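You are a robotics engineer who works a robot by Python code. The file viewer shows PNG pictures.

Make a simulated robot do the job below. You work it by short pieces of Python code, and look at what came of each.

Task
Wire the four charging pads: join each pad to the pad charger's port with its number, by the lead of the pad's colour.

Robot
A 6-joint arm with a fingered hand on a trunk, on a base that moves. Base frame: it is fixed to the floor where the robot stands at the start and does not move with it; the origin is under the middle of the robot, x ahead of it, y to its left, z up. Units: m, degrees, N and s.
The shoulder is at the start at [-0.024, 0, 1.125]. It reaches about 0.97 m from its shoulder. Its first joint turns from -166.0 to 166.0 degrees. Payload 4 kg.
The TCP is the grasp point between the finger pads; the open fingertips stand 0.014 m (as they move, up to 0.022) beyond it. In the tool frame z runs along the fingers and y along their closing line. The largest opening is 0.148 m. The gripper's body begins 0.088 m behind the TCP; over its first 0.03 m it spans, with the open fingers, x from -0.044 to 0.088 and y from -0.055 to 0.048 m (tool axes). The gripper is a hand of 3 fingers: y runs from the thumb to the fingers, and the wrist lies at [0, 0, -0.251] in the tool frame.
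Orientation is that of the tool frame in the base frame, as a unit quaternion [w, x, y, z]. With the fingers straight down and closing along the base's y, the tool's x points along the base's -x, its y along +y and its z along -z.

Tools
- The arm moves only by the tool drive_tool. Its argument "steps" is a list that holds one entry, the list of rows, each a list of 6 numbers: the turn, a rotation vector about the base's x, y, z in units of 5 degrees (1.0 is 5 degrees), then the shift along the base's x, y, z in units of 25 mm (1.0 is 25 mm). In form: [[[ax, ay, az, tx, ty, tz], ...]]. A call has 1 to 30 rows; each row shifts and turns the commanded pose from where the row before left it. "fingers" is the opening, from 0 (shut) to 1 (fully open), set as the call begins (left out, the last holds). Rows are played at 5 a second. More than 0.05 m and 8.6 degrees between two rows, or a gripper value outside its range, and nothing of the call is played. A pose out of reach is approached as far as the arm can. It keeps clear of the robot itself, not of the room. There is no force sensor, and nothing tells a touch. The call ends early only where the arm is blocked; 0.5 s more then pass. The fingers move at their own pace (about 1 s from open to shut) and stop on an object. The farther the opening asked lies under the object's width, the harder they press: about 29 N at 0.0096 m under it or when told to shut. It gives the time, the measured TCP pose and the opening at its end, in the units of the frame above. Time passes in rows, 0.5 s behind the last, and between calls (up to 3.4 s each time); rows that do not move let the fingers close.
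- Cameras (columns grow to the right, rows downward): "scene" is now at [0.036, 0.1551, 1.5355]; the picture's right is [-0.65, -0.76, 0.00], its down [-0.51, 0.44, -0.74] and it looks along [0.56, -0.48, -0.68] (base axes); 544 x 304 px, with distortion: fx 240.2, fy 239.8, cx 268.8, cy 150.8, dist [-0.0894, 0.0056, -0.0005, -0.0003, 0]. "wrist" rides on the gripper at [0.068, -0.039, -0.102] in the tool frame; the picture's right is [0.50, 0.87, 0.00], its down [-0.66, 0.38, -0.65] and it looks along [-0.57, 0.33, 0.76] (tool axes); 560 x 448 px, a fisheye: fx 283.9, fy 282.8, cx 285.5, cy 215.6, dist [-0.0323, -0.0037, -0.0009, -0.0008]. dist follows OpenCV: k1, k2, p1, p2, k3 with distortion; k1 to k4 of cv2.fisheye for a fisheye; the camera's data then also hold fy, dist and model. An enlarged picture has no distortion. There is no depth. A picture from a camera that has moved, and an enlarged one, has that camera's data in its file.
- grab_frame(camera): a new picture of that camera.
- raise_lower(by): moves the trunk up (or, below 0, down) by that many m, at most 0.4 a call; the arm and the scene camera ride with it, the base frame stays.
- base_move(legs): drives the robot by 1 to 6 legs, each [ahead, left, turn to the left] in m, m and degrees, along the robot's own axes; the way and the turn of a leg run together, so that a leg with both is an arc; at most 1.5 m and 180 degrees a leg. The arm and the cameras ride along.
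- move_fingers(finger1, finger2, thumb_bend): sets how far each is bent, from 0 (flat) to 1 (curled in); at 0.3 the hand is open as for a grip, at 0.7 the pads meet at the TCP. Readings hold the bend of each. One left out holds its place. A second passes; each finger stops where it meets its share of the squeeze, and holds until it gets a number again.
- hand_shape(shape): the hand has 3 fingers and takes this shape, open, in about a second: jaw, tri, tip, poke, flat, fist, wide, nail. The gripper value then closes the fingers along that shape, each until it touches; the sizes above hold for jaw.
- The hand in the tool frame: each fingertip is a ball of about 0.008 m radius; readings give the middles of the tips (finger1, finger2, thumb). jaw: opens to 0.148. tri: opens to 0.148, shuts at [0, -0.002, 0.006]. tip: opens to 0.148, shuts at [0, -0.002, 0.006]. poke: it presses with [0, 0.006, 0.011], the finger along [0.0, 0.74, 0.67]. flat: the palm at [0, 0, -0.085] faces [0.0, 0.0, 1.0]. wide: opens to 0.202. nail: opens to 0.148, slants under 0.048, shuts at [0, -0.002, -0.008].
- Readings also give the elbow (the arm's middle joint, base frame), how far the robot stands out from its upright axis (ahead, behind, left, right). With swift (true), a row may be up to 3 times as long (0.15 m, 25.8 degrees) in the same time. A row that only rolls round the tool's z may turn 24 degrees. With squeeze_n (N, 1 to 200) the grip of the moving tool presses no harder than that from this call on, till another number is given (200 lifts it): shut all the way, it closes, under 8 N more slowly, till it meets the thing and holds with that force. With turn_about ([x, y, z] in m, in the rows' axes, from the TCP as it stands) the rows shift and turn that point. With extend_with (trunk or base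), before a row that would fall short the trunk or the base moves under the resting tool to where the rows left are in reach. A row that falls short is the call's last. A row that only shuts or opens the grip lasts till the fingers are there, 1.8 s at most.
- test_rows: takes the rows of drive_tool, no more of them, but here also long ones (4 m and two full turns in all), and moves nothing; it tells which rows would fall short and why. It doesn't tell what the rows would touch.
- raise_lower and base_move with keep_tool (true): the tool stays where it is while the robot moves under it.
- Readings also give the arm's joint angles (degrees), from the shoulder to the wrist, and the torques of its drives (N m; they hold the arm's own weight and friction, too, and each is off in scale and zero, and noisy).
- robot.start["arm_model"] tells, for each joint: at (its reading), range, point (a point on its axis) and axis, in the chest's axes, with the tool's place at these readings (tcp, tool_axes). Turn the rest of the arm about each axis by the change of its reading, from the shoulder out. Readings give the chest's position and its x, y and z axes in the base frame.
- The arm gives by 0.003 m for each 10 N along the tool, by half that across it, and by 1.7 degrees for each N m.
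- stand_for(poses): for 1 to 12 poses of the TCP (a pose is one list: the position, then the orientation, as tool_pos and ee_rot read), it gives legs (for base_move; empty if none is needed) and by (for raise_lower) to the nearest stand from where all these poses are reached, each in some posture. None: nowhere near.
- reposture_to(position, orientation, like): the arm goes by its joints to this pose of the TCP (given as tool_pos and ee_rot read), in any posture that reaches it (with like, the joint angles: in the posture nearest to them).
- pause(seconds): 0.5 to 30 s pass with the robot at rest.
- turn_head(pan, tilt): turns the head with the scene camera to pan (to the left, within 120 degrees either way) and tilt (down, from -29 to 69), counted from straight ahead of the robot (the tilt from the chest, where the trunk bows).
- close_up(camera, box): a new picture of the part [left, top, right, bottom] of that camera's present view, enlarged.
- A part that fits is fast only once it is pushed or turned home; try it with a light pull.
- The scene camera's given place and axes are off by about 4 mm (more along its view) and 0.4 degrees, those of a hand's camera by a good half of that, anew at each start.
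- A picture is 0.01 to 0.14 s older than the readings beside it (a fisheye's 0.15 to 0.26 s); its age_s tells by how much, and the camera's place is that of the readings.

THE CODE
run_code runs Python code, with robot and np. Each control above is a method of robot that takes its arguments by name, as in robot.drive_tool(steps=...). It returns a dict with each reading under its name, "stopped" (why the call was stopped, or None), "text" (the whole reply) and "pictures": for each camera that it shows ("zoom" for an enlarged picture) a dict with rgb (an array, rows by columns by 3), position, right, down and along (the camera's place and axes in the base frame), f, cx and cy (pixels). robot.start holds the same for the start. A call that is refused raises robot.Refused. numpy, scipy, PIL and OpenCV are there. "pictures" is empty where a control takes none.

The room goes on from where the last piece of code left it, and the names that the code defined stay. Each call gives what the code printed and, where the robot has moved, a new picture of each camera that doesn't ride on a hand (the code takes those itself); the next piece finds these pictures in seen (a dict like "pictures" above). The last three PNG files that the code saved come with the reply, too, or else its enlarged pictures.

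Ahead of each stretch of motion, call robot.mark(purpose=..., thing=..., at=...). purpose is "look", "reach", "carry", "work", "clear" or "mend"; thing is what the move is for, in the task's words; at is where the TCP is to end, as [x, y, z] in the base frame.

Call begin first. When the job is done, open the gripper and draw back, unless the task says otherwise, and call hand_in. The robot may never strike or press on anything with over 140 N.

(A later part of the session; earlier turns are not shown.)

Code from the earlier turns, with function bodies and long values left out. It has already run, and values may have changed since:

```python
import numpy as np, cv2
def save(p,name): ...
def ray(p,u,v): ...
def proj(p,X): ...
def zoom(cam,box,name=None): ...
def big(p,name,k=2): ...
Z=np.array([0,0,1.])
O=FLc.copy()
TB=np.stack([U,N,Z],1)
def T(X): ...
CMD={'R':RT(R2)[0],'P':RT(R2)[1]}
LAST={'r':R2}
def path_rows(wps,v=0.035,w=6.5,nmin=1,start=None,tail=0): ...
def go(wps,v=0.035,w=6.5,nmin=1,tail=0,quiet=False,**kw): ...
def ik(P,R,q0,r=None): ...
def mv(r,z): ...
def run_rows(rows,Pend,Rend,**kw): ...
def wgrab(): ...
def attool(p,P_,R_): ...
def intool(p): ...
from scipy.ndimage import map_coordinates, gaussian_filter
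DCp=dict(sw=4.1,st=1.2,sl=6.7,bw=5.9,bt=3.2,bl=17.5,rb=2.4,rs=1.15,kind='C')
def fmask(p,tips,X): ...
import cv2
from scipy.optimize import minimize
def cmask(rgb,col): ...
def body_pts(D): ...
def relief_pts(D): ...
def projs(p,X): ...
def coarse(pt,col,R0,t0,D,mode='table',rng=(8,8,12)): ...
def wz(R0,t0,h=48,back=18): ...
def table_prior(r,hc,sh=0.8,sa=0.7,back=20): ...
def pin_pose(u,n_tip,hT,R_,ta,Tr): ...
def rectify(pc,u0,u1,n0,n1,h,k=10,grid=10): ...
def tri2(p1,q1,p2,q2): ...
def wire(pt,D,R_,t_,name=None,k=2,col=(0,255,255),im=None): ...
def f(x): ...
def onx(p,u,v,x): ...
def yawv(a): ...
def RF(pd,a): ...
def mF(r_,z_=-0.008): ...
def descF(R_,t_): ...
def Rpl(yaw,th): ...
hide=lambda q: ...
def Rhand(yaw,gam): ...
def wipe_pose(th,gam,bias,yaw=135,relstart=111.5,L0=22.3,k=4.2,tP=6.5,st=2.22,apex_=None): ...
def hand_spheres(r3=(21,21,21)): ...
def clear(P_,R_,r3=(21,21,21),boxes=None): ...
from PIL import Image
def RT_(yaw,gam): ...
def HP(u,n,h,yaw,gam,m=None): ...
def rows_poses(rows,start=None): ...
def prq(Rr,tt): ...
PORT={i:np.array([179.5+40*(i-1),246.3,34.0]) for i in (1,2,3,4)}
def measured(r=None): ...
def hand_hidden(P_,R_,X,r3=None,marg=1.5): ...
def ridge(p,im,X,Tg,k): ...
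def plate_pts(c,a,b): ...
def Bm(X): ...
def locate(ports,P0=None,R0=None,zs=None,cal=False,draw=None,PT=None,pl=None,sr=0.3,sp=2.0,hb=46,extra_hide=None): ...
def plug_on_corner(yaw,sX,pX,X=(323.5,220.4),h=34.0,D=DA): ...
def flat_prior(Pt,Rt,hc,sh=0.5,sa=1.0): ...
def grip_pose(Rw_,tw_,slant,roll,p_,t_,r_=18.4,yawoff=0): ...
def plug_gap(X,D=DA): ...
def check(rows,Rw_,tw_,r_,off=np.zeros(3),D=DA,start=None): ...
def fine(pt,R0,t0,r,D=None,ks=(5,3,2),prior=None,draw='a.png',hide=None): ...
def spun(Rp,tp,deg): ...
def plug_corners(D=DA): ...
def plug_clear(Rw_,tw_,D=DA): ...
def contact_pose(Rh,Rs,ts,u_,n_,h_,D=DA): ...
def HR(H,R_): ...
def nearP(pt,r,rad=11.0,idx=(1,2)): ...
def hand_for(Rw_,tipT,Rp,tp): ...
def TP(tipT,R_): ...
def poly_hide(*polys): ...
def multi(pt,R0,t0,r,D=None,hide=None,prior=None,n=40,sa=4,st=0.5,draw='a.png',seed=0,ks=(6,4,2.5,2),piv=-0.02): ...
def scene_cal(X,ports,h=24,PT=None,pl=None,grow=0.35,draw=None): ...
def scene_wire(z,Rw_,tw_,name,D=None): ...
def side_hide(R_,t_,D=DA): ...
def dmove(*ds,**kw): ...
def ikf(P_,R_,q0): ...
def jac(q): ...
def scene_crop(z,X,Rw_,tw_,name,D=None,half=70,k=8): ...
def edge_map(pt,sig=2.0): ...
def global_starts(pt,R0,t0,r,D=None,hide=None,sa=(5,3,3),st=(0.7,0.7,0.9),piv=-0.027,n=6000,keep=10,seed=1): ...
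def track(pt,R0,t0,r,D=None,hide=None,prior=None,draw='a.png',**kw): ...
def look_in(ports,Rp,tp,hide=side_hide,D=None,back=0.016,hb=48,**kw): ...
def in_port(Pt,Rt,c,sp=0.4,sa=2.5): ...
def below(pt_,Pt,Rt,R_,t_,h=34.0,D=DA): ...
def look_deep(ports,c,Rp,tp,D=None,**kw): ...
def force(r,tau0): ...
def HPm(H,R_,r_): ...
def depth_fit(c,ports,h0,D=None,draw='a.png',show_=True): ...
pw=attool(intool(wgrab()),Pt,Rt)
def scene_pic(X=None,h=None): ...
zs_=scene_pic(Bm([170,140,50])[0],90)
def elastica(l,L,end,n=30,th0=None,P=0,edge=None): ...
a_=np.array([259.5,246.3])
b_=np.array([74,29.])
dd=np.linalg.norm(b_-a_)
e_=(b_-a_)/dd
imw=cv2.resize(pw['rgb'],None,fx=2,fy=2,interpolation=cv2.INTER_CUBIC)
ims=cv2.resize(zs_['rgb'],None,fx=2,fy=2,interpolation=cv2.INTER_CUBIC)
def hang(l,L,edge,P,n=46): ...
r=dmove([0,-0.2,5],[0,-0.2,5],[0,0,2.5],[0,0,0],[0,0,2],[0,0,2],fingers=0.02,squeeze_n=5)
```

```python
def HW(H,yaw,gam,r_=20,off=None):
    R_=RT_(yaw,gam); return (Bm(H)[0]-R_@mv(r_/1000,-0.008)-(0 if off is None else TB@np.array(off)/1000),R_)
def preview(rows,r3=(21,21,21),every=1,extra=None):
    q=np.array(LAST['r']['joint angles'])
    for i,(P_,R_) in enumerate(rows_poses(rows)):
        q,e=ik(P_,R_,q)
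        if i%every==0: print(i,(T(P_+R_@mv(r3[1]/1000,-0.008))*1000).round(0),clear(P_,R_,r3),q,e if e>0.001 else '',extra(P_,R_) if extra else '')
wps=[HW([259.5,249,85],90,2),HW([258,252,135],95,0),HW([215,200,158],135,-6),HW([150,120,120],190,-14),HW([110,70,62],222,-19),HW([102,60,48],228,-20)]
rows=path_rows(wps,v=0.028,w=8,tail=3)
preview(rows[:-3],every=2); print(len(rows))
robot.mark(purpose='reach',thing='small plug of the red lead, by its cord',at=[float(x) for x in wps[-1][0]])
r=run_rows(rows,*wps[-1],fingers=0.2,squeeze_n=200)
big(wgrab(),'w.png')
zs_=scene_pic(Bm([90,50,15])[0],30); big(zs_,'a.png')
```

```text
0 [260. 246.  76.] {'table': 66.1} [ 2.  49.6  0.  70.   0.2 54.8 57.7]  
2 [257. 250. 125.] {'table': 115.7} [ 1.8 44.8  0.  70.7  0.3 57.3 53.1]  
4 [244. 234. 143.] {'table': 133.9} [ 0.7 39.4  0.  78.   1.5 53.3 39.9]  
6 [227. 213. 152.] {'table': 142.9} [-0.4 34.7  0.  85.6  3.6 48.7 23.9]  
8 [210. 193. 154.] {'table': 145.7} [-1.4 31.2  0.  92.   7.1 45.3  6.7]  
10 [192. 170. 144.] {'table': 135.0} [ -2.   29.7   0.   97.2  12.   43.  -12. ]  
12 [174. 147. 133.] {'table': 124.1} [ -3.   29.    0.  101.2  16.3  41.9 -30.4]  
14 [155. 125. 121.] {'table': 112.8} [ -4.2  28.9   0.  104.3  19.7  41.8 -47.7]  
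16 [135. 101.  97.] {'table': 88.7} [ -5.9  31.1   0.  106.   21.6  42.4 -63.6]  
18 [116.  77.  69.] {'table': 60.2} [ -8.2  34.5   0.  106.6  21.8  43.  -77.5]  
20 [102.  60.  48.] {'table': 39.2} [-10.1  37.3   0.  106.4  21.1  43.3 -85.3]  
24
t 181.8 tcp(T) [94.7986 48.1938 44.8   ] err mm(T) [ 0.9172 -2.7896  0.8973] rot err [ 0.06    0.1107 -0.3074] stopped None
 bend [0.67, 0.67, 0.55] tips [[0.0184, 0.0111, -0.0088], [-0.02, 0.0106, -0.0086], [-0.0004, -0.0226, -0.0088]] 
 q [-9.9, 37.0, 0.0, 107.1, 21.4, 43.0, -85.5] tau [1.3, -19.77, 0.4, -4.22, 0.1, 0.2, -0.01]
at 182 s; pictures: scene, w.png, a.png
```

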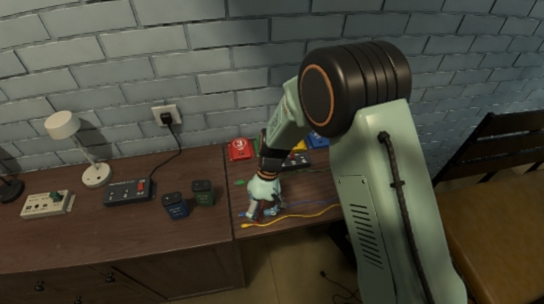

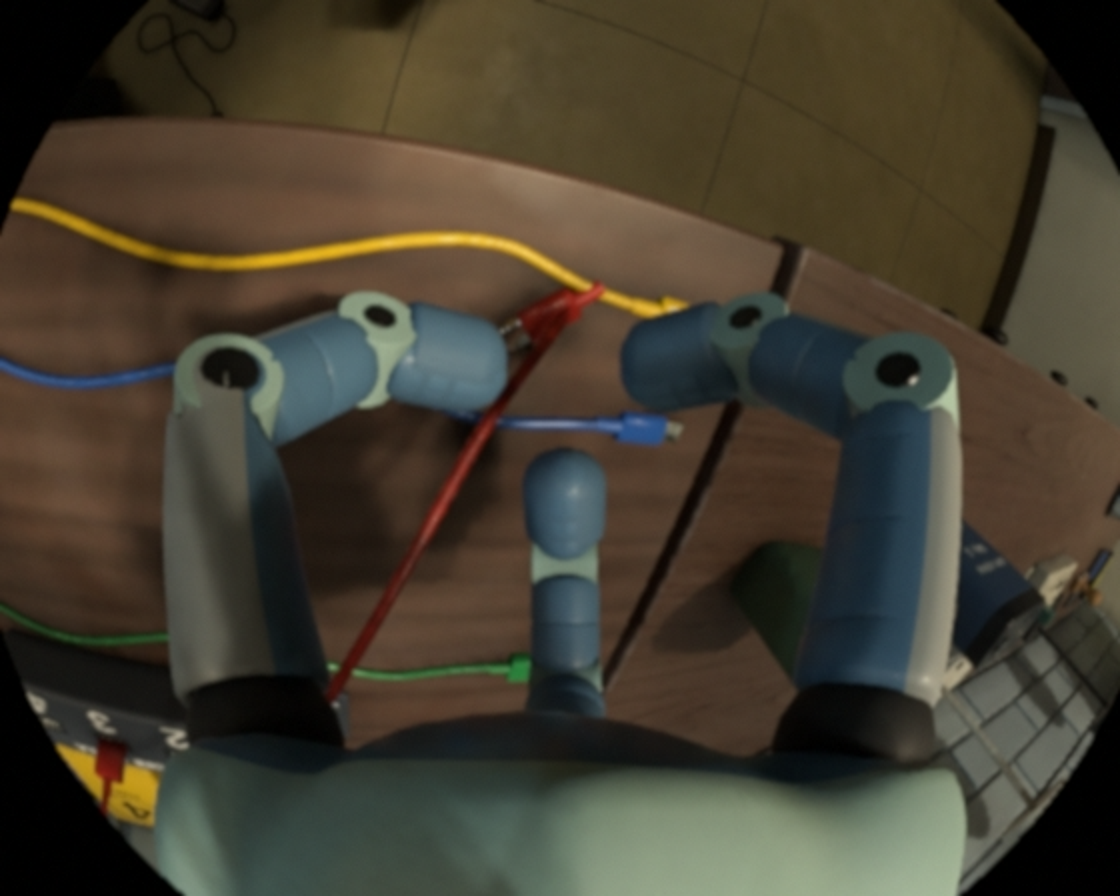

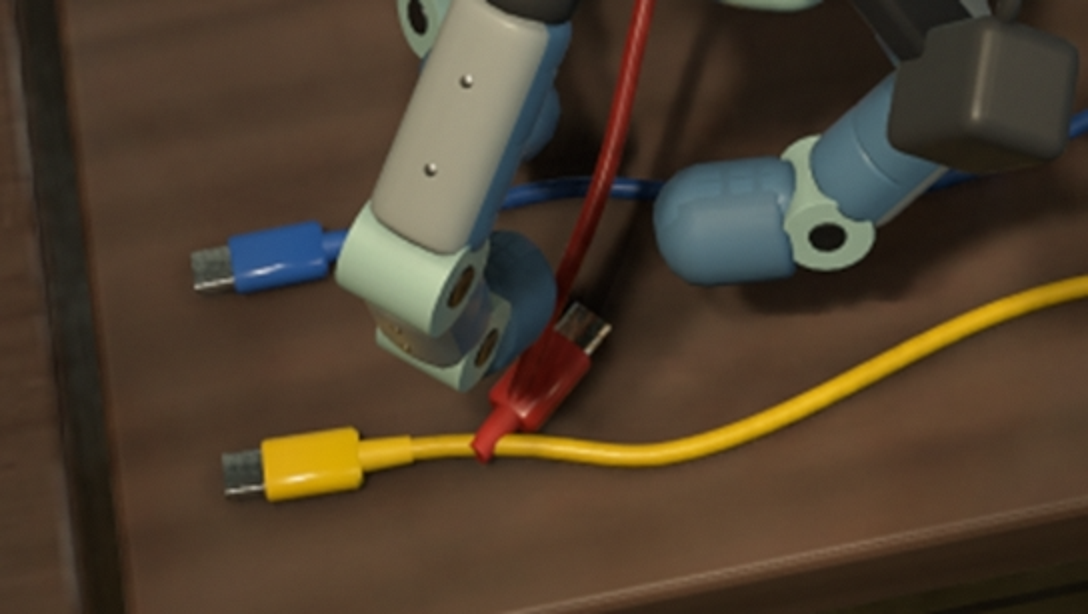

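```python
Pm,Rm=measured(); Pm=(Pm+CMD['P'])/2
pw=attool(intool(wgrab()),Pm,Rm); print(T(pw['position'])*1000)
zr=attool(intool(zoom('wrist',[275-46,165-46,275+46,165+46])),Pm,Rm); big(zr,'a.png')
zb=attool(intool(zoom('wrist',[322-46,214-46,322+46,214+46])),Pm,Rm); big(zb,'b.png')
def centre_line(pc,col,pts,w=5):
    m=gaussian_filter(cmask(pc['rgb'],col).astype(float),0.7); pts=np.array(pts,float); o_=[]
    for i,q in enumerate(pts):
        tg=pts[min(i+1,len(pts)-1)]-pts[max(i-1,0)]; tg/=np.linalg.norm(tg); nr=np.array([-tg[1],tg[0]]); s=np.arange(-w,w+.1,0.25)
        v=map_coordinates(m,[(q[1]+s*nr[1]),(q[0]+s*nr[0])],order=1); o_.append(q+nr*(s*v).sum()/max(v.sum(),1e-6))
    return np.array(o_)
wl=centre_line(pw,'red',np.array([[541,346],[525,368],[505,398],[485,428],[465,462],[443,505],[415,553]])/2)
md=gaussian_filter(cmask(zs_['rgb'],'red').astype(float),1.0)
for q in wl:
    o_,d_=ray(pw,*q); s=np.arange(0.08,0.25,0.0003); X=o_+s[:,None]*d_; qq=proj(zs_,X)
    v=map_coordinates(md,[qq[:,1],qq[:,0]],order=1); ok=(v>0.3)&(((X-O)@TB)[:,2]>-0.003)
    idx=np.where(ok)[0]; gr=np.split(idx,np.where(np.diff(idx)>2)[0]+1) if len(idx) else []
    print(q.round(1),[(T(X[int(np.round(np.average(g,weights=v[g])))])*1000).round(1).tolist()+[len(g)] for g in gr])
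```

```text
[141.9722   3.5106 153.7491]
[269.7 172.4] [[93.3, 49.2, 15.5, 34]]
[262.  183.7] [[95.8, 56.3, 15.5, 61]]
[252.7 199.1] [[101.2, 62.8, 22.9, 56]]
[242.6 214. ] [[105.7, 70.4, 26.4, 79]]
[232.5 231. ] [[110.1, 78.9, 30.3, 60]]
[221.4 252.4] [[115.1, 88.9, 36.1, 59]]
[206.6 276. ] []
at 182 s; pictures: a.png, b.png
```

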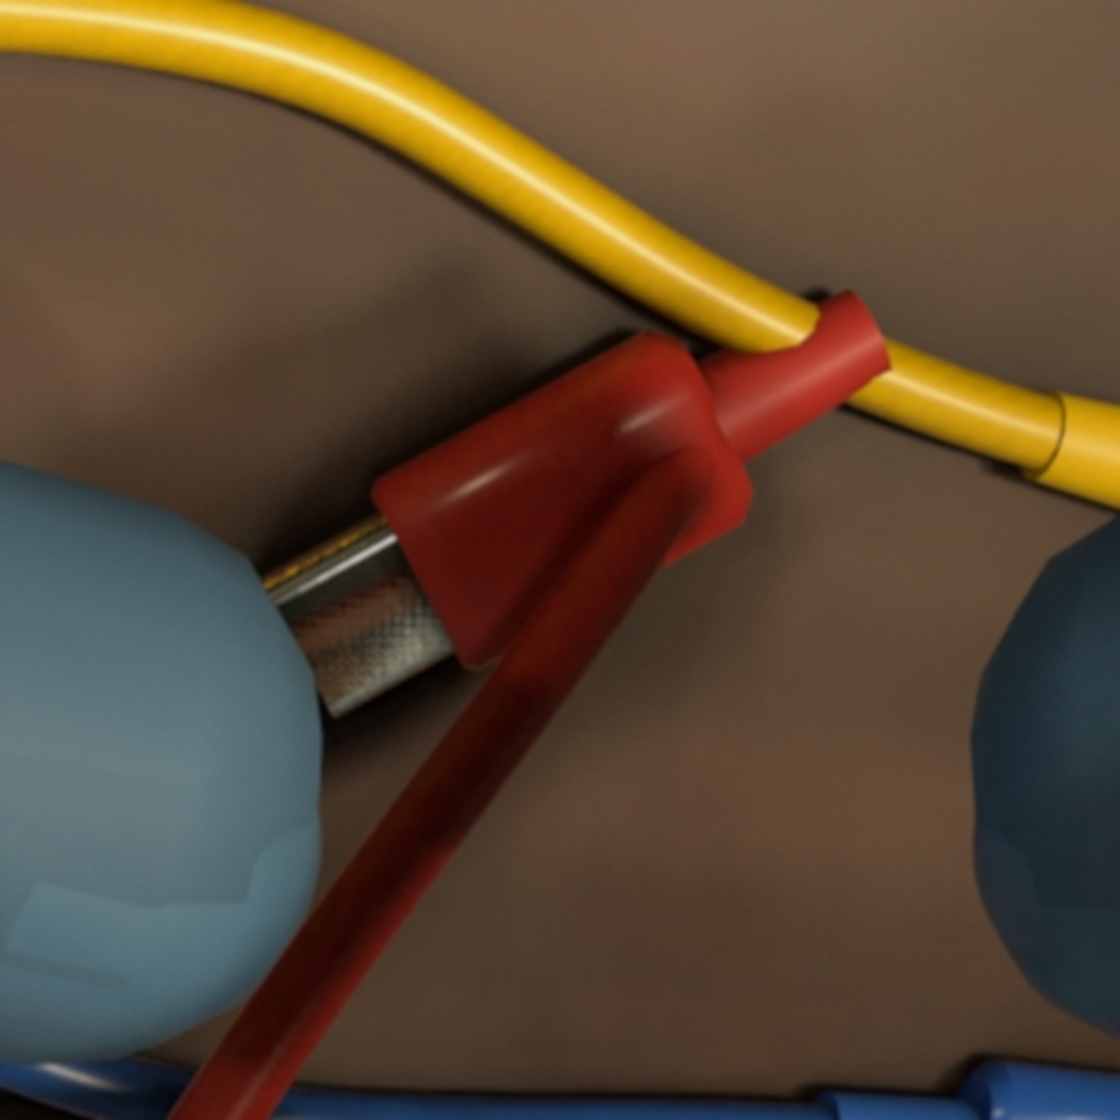

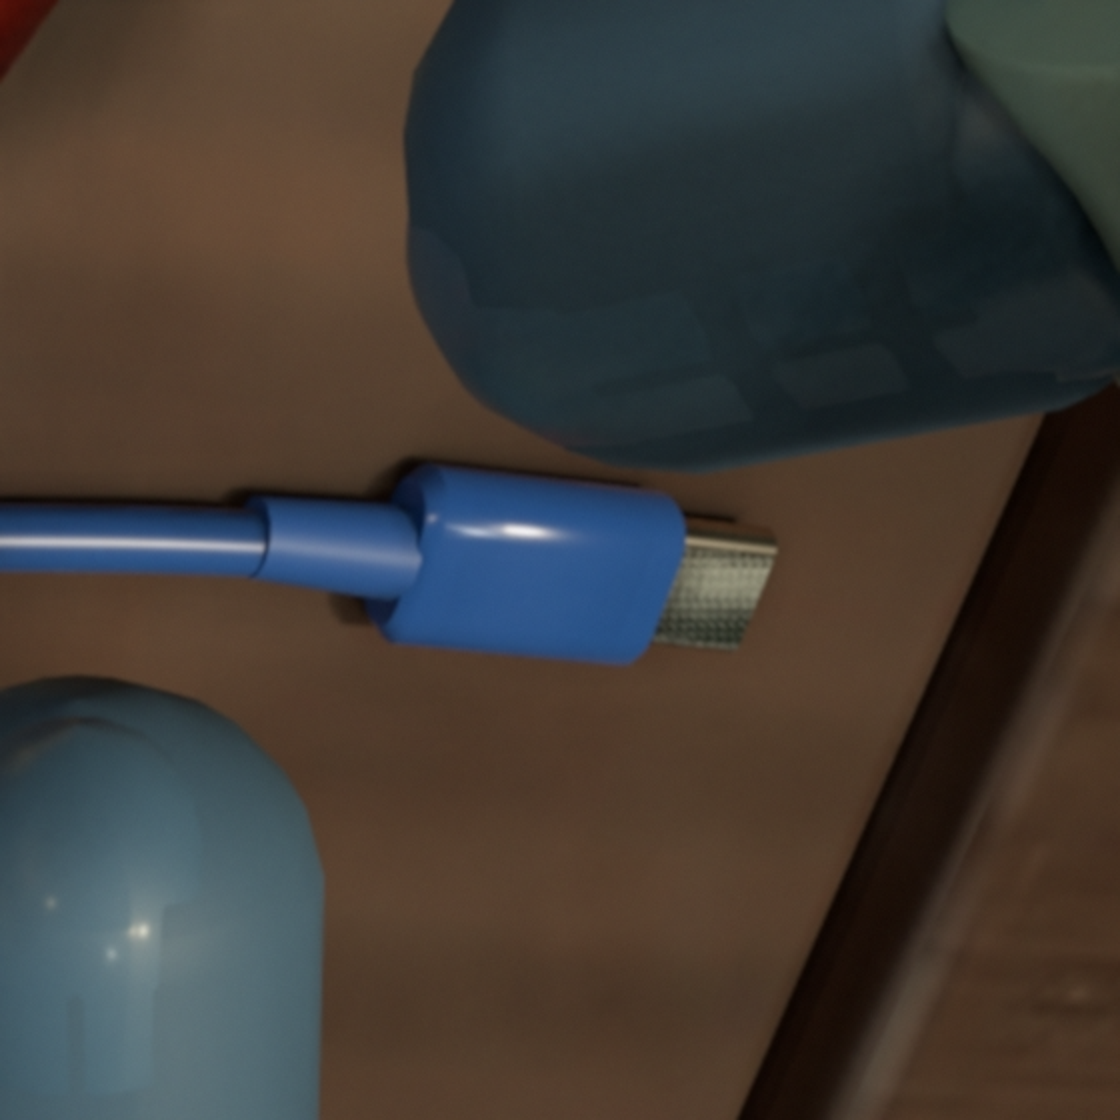

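```python
CAL=[(zr,'red'),(zb,'blue')]
wps=[HW([98,57,28],235,-22,10.7,[0.45,-1.4,0.6]),HW([97,56,18],236,-22,10.7,[0.45,-1.4,0.8])]
r=go(wps,v=0.01,w=5,tail=1,fingers=0.13)
zs_=scene_pic(Bm([90,50,15])[0],24); big(zs_,'a.png')
q=proj(intool(wgrab()),mv(0.0107,-0.008))[0]; pt=intool(zoom('wrist',[q[0]-70,q[1]-70,q[0]+70,q[1]+70]))
im=cv2.resize(pt['rgb'],None,fx=2,fy=2,interpolation=cv2.INTER_CUBIC)
for k_,dz in enumerate((-4,0,4)):
    qq=proj(pt,mv(0.0107,-0.008)+CMD['R'].T@Z*dz/1000)[0]; cv2.circle(im,(int(qq[0]*2),int(qq[1]*2)),4,(0,255,255) if dz==0 else (255,255,0),-1)
Image.fromarray(im).save('b.png')
```

```text
t 183.3 tcp(T) [94.2059 49.7903 13.1   ] err mm(T) [ 2.1056 -1.0128  1.3133] rot err [ 0.0125 -0.2542 -0.2069] stopped None
 bend [0.7, 0.71, 0.58] tips [[0.0153, 0.0095, -0.0076], [-0.0151, 0.0086, -0.0075], [0.0002, -0.0188, -0.0077]] 
 q [-10.3, 42.7, 0.0, 102.7, 19.6, 44.9, -91.6] tau [1.48, -19.72, 0.42, -3.72, 0.1, 0.07, -0.06]
at 183 s; pictures: scene, a.png, b.png
```

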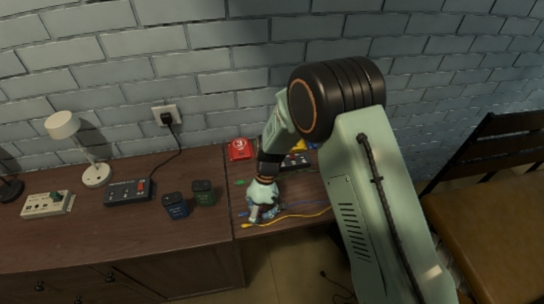

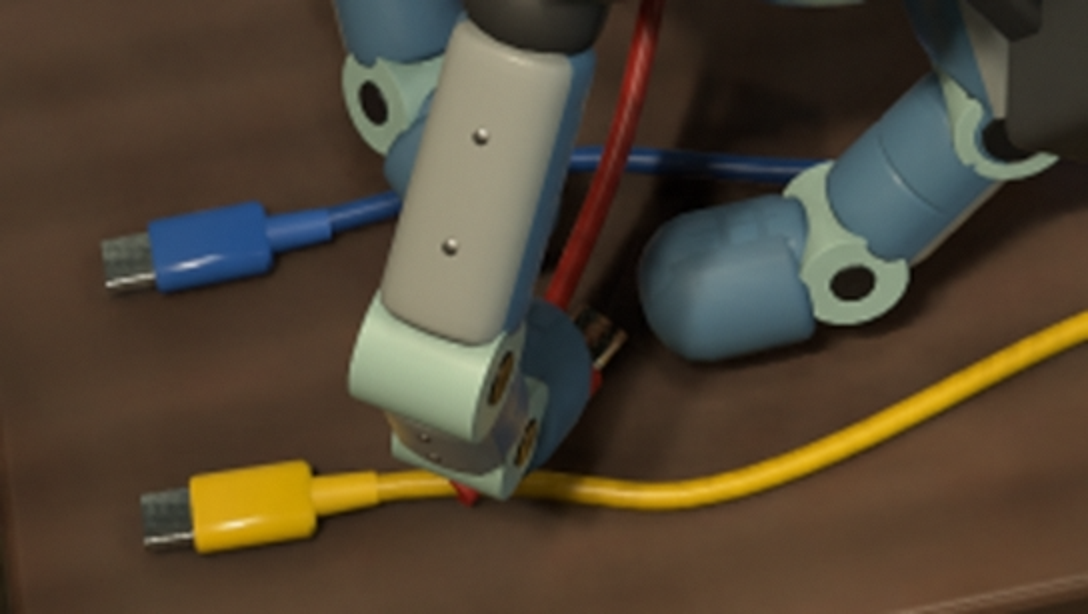

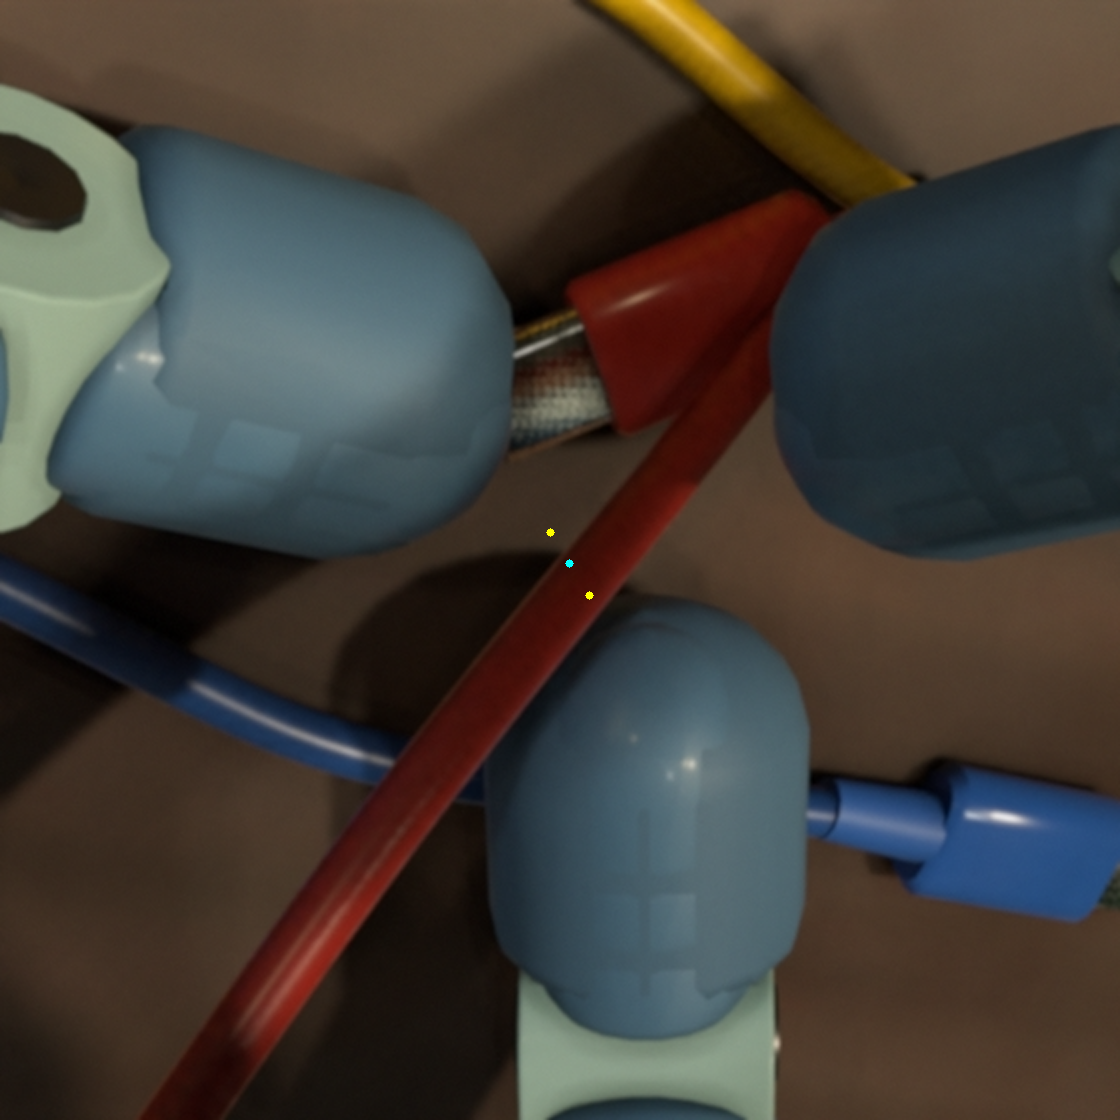

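```python
r=go([(CMD['P'],CMD['R'])],tail=3,fingers=0.01,squeeze_n=4)
mC=mv(0.0107,-0.008)
wps=[HW([97,56,38],236,-22,10.7),HW([112,50,52],241,-22,10.7)]
robot.mark(purpose='carry',thing='small plug of the red lead, to hang over the table edge',at=[float(x) for x in HW([235,-10,14],265,-15,10.7)[0]])
r=go(wps,v=0.009,w=5,tail=1)
zs_=scene_pic(Bm([100,35,30])[0],30); big(zs_,'a.png'); big(wgrab(),'w.png')
```

```text
t 185.1 tcp(T) [94.2059 49.7903 13.2   ] err mm(T) [ 2.1056 -1.0128  1.4133] rot err [ 0.0213 -0.2342 -0.0964] stopped None
 bend [0.75, 0.73, 0.64] tips [[0.0051, 0.0031, -0.0068], [-0.008, 0.0053, -0.0074], [0.0001, -0.0071, -0.0076]] 
 q [-10.3, 42.7, 0.0, 102.7, 19.6, 44.9, -91.6] tau [0.71, -20.62, 0.12, -3.52, 0.03, 0.09, -0.04]
t 186.9 tcp(T) [110.2554  41.4168  47.5   ] err mm(T) [ 2.1131 -1.6236  0.9133] rot err [-0.2322 -0.0106 -0.2695] stopped None
 bend [0.75, 0.73, 0.64] tips [[0.0051, 0.0031, -0.0068], [-0.008, 0.0053, -0.0074], [0.0001, -0.0071, -0.0076]] 
 q [-9.3, 38.1, 0.0, 104.5, 16.4, 48.9, -94.4] tau [1.14, -19.62, 0.53, -4.55, 0.0, 0.26, -0.1]
at 187 s; pictures: scene, a.png, w.png
```

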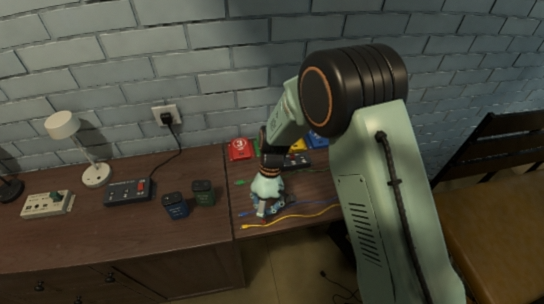

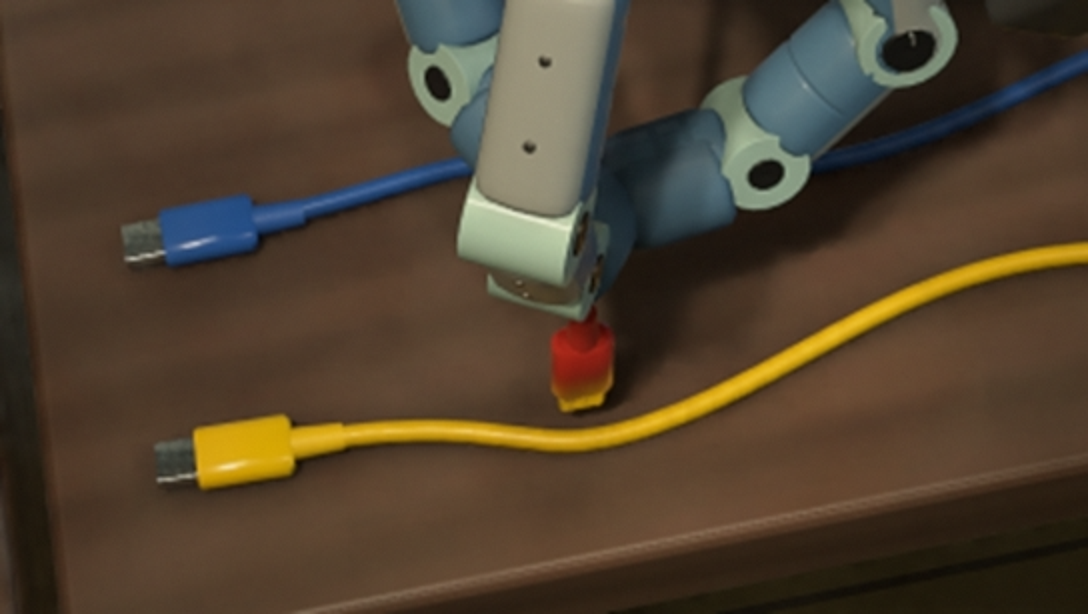

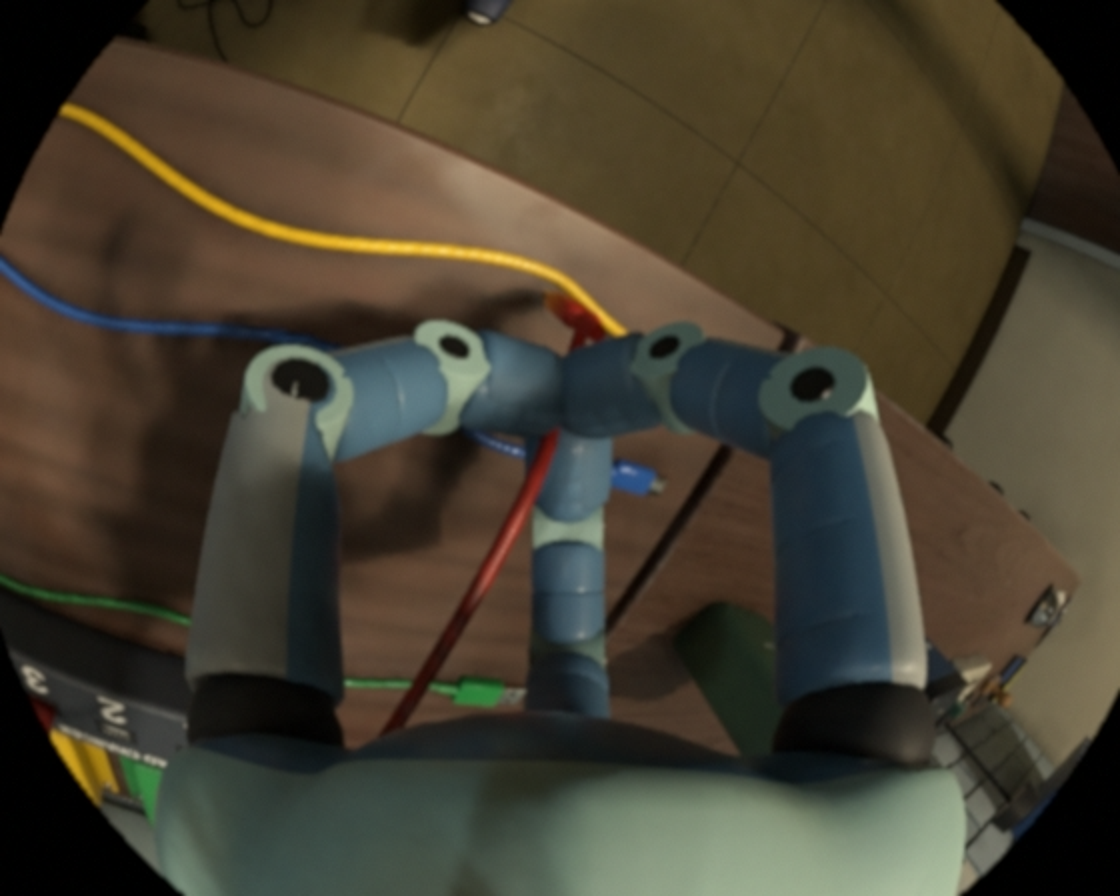

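```python
wps=[HW([135,35,62],246,-20,10.7),HW([185,-2,60],255,-17,10.7),HW([215,-15,40],260,-15,10.7),HW([220,-14,12],262,-14,10.7)]
r=go(wps,v=0.016,w=5,tail=2)
zs_=scene_pic(Bm([220,-25,-15])[0],40); big(zs_,'a.png'); big(wgrab(),'w.png')
```

```text
t 190.2 tcp(T) [220.7401 -22.054    6.3   ] err mm(T) [ 1.7319 -0.9969  0.7681] rot err [-0.3528 -0.0622 -0.2481] stopped None
 bend [0.75, 0.73, 0.64] tips [[0.0051, 0.0031, -0.0068], [-0.008, 0.0053, -0.0074], [0.0001, -0.0071, -0.0076]] 
 q [-1.0, 35.4, 0.0, 122.4, 4.1, 28.8, -114.9] tau [1.23, -18.27, 0.52, -1.81, -0.11, -0.02, -0.05]
at 190 s; pictures: scene, a.png, w.png
```

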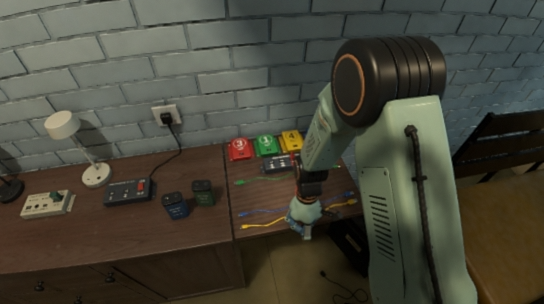

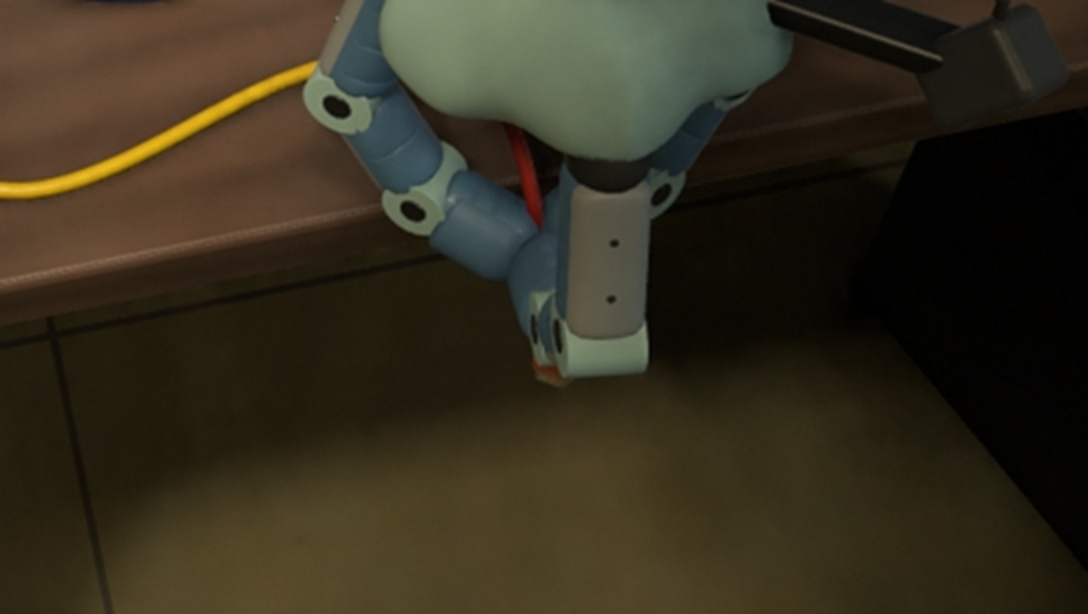

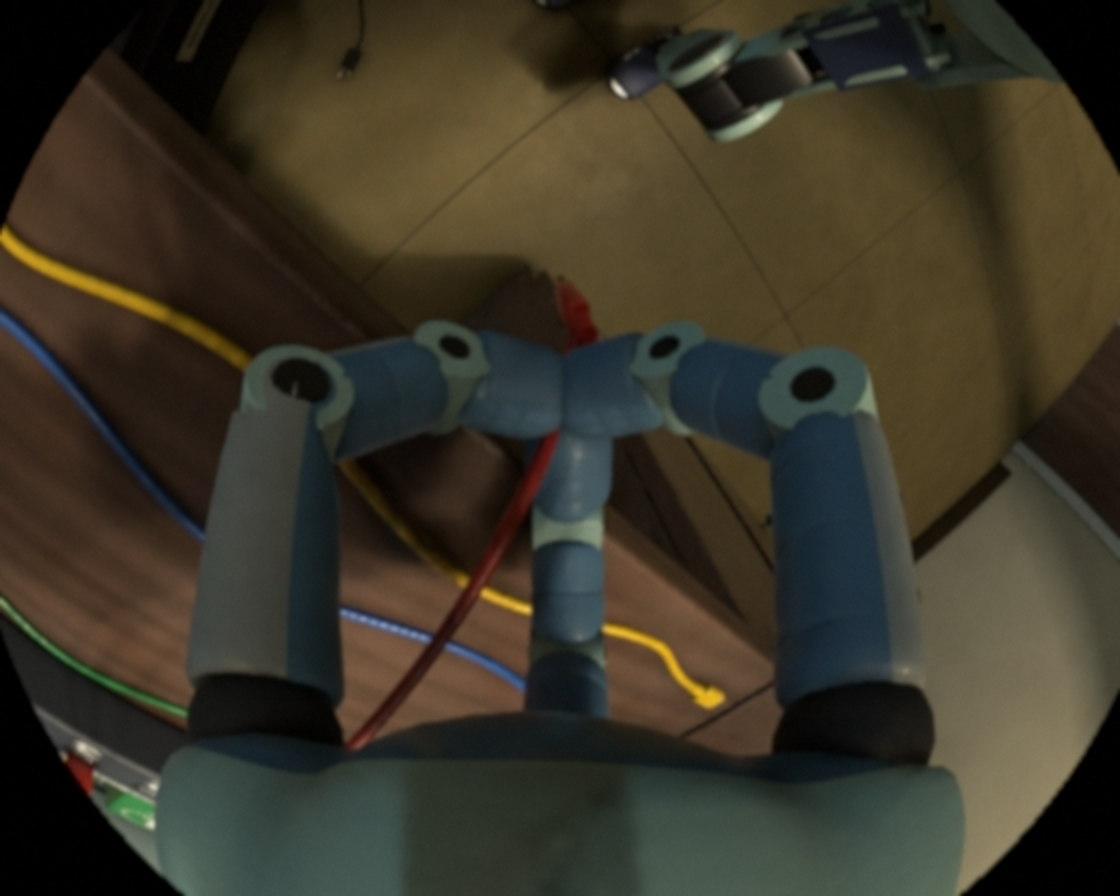

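```python
pd_=intool(zoom('wrist',[288-46,160-46,288+46,160+46])); big(pd_,'a.png')
DC=dict(DCp,cf=0.45,cr=0.9,r0=2.65,r1=2.2,rl=9.0)
Rb_=Rpl(180,0); tb_=Bm([28,74.5,3.2])[0]
pts=[[4.1,0,0],[0,0,-33.2],[-5.0,2.5,-7]]
wire(zb,DC,Rb_,tb_,'b.png')
wire(zr,DC,Rpl(42,0),Bm([98,50.5,3.2])[0],'c.png')
```

```text
at 190 s; pictures: a.png, b.png, c.png
```

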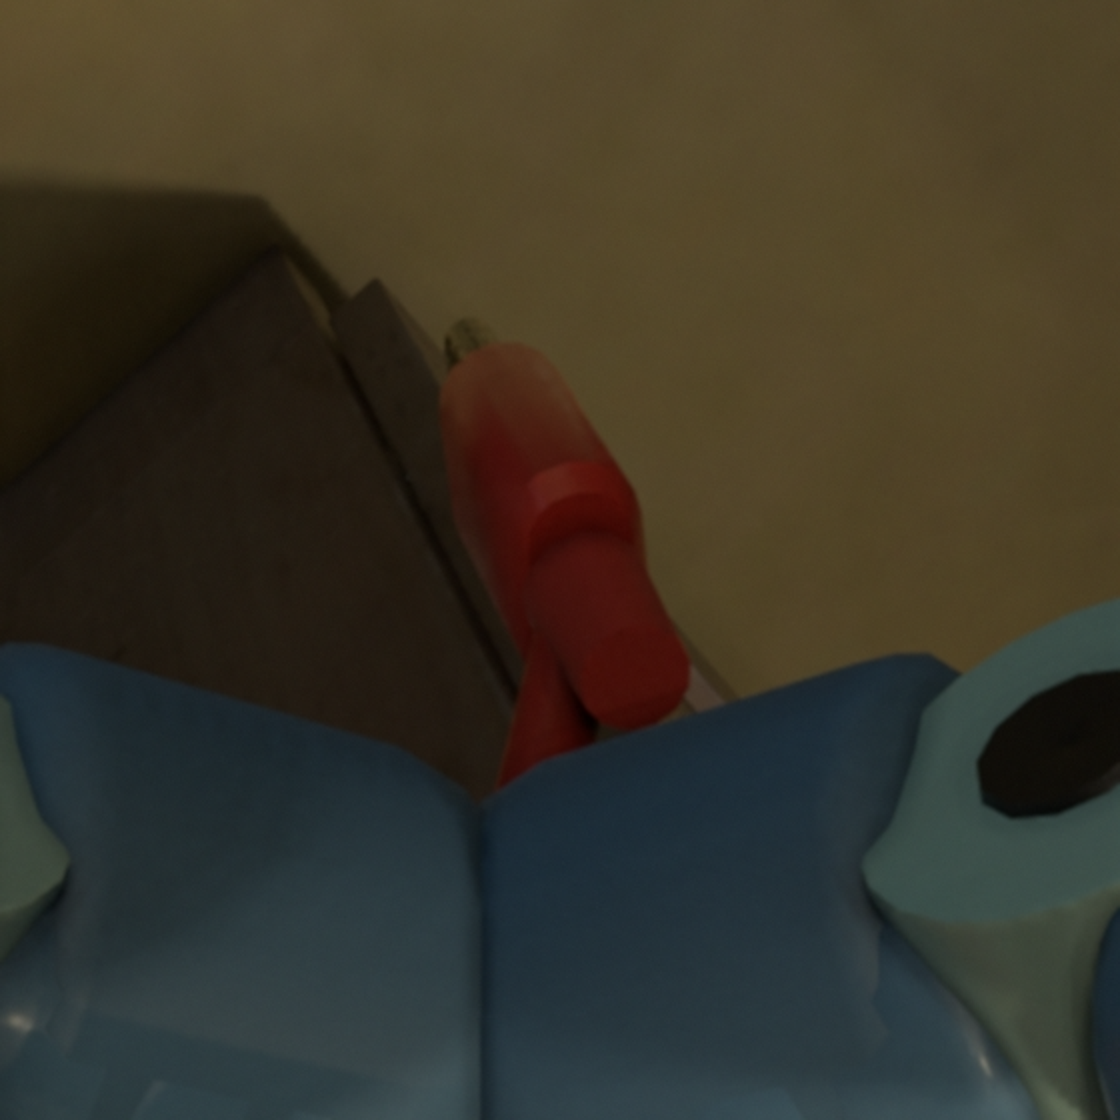

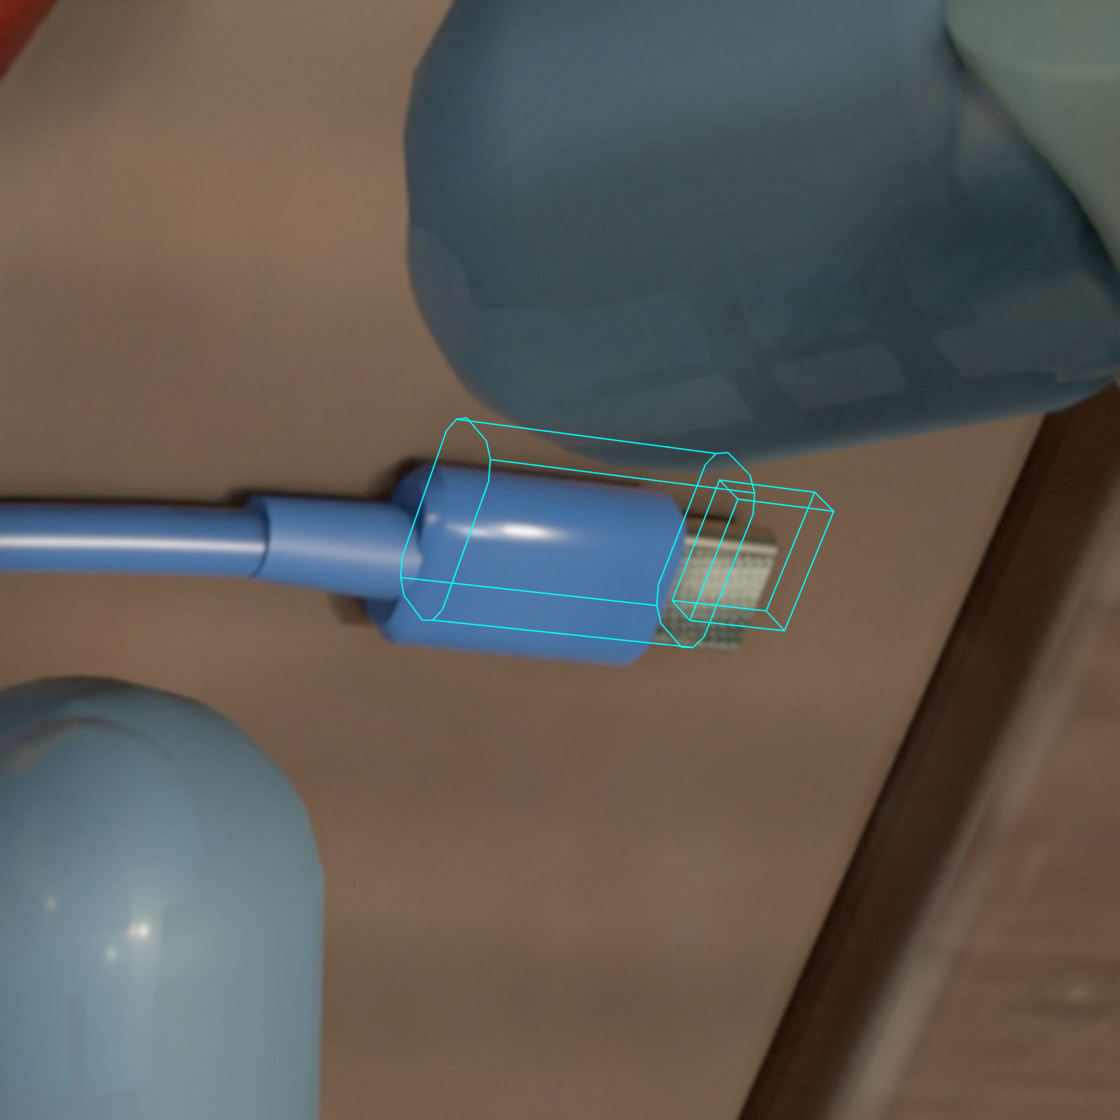

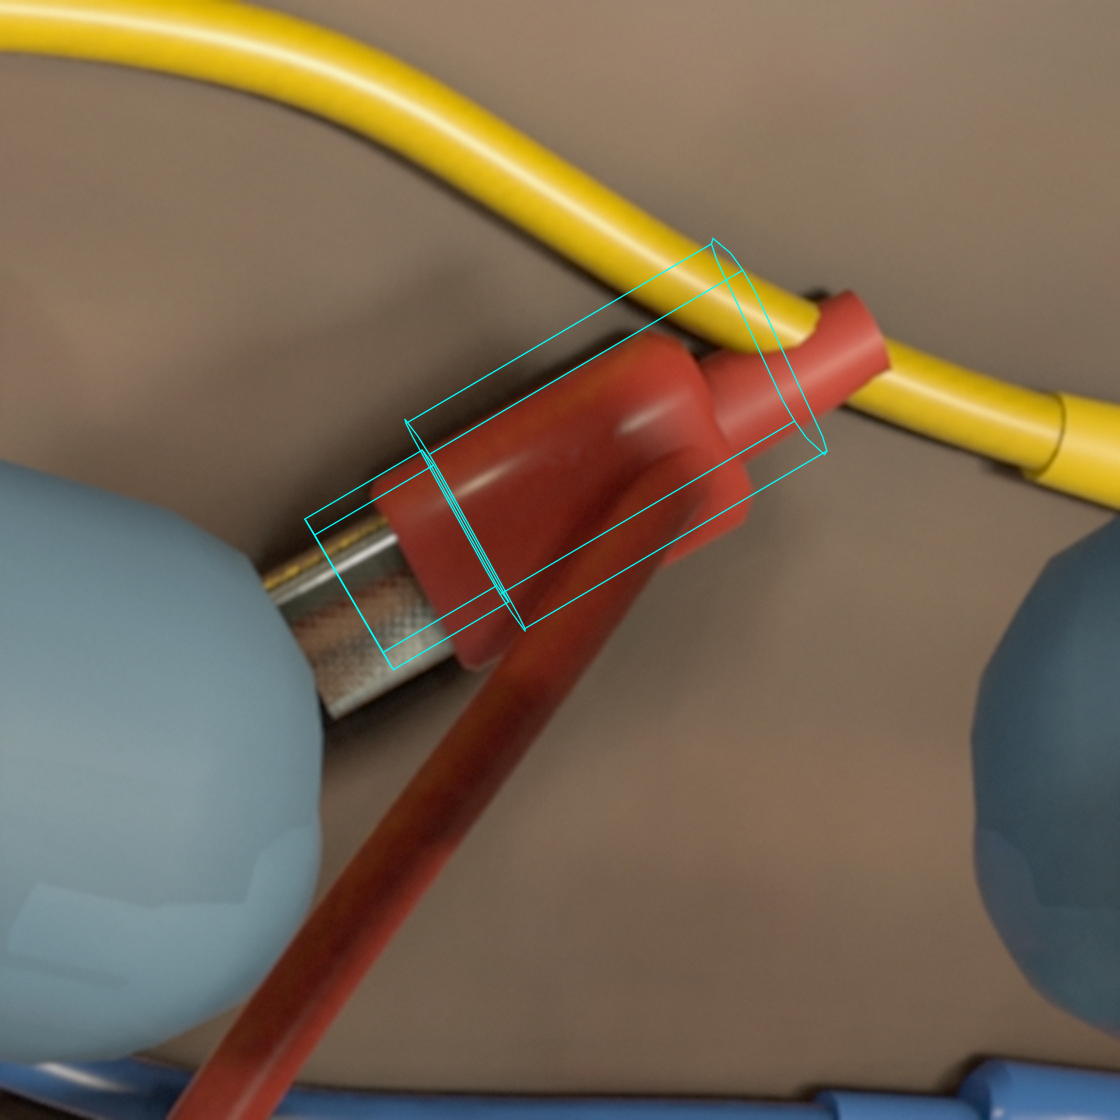

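```python
import inspect
r=LAST['r']
w=wgrab(); save(w,'a.png')
s=robot.grab_frame(camera='scene')['pictures']['scene']; save(s,'b.png')
z=scene_pic(Bm([220,-14,-10])[0],45); save(z,'c.png')
```

```text
at 190 s; pictures: a.png, b.png, c.png
```

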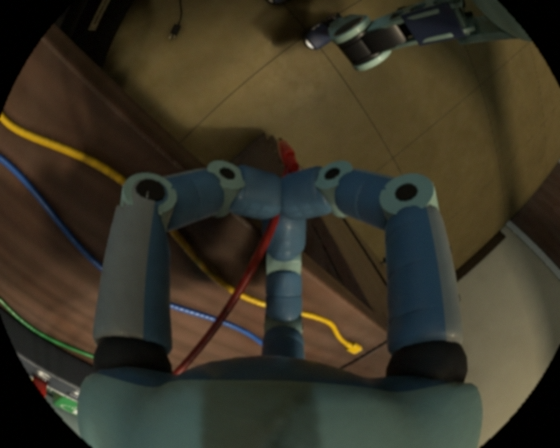

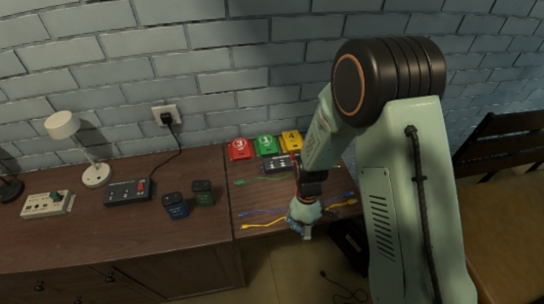

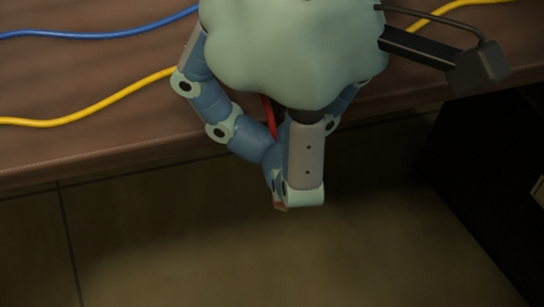

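```python
robot.mark(purpose='clear',thing='red lead',at=[float(x) for x in CMD['P']])
print(clear(CMD['P'],CMD['R'],(30,30,30)))
r=dmove([0,-1,0],[0,-1,0],[0,-1,0],[0,-1,0],tail=2,fingers=0.2,squeeze_n=200)
r=robot.pause(seconds=1.5); LAST['r']=r
w=wgrab(); save(w,'a.png')
z=scene_pic(Bm([220,-20,-30])[0],45); save(z,'c.png')
print(r['fingertips'])
```

```text
{'table': 1.1}
t 191.5 tcp(T) [221.4978 -25.9005   6.4   ] err mm(T) [ 2.4896 -0.8434  0.8681] rot err [-0.3528 -0.0622 -0.2481] stopped None
 bend [0.67, 0.67, 0.55] tips [[0.0191, 0.0105, -0.0083], [-0.0201, 0.0121, -0.0077], [-0.0002, -0.023, -0.0079]] 
 q [-1.0, 35.1, 0.0, 123.2, 4.2, 28.3, -115.0] tau [1.03, -17.28, 0.2, -2.69, -0.02, 0.14, -0.05]
[[0.0191, 0.0105, -0.0083], [-0.0201, 0.0121, -0.0077], [-0.0002, -0.023, -0.0079]]
at 193 s; pictures: scene, a.png, c.png
```

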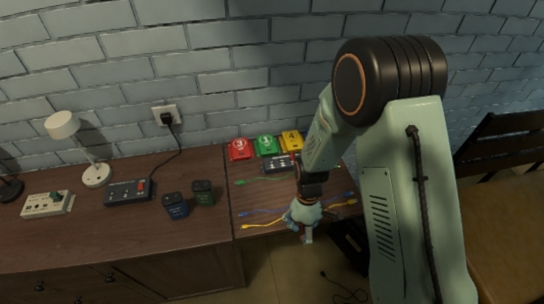

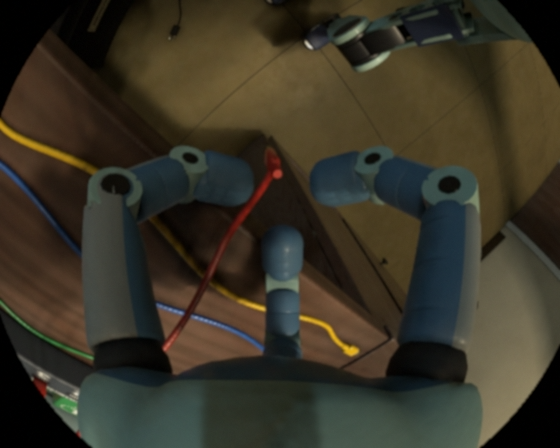

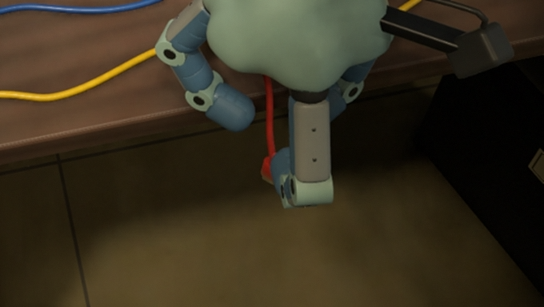

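```python
Pt,Rt=measured()
pz=zoom('wrist',[273-22,162-22,273+22,162+22]); 
Image.fromarray(cv2.resize((255*(pz['rgb']/255.)**0.6).astype(np.uint8),None,fx=2,fy=2,interpolation=cv2.INTER_CUBIC)).save('a.png')
zs=scene_pic(Bm([215,-25,-40])[0],14)
Image.fromarray(cv2.resize((255*(zs['rgb']/255.)**0.6).astype(np.uint8),None,fx=2,fy=2,interpolation=cv2.INTER_CUBIC)).save('b.png')
print(pz['rgb'].shape,zs['rgb'].shape, pz['f'])
pzw=attool(pz,Pt,Rt)
print(T(pzw['position'])*1000)
```

```text
(560, 560, 3) (307, 544, 3) 2089.1
Traceback (most recent call last):
  File "code200", line 8, in <module>
    pzw=attool(pz,Pt,Rt)
  File "code30", line 42, in attool
    Rc=R_@RcT;q=dict(p);q.update(position=P_+R_@camT,right=Rc[:,0],down=Rc[:,1],along=Rc[:,2]);return fix(q)
                                                                                                      ~~~^^^
  File "code30", line 38, in fix
    R_=ortho(camR(p));q=dict(p);Rn=R_@Rot.from_rotvec(dc[3:]).as_matrix()
                                                      ~~^^^^
KeyError: slice(3, None, None)
at 193 s; pictures: a.png, b.png
```

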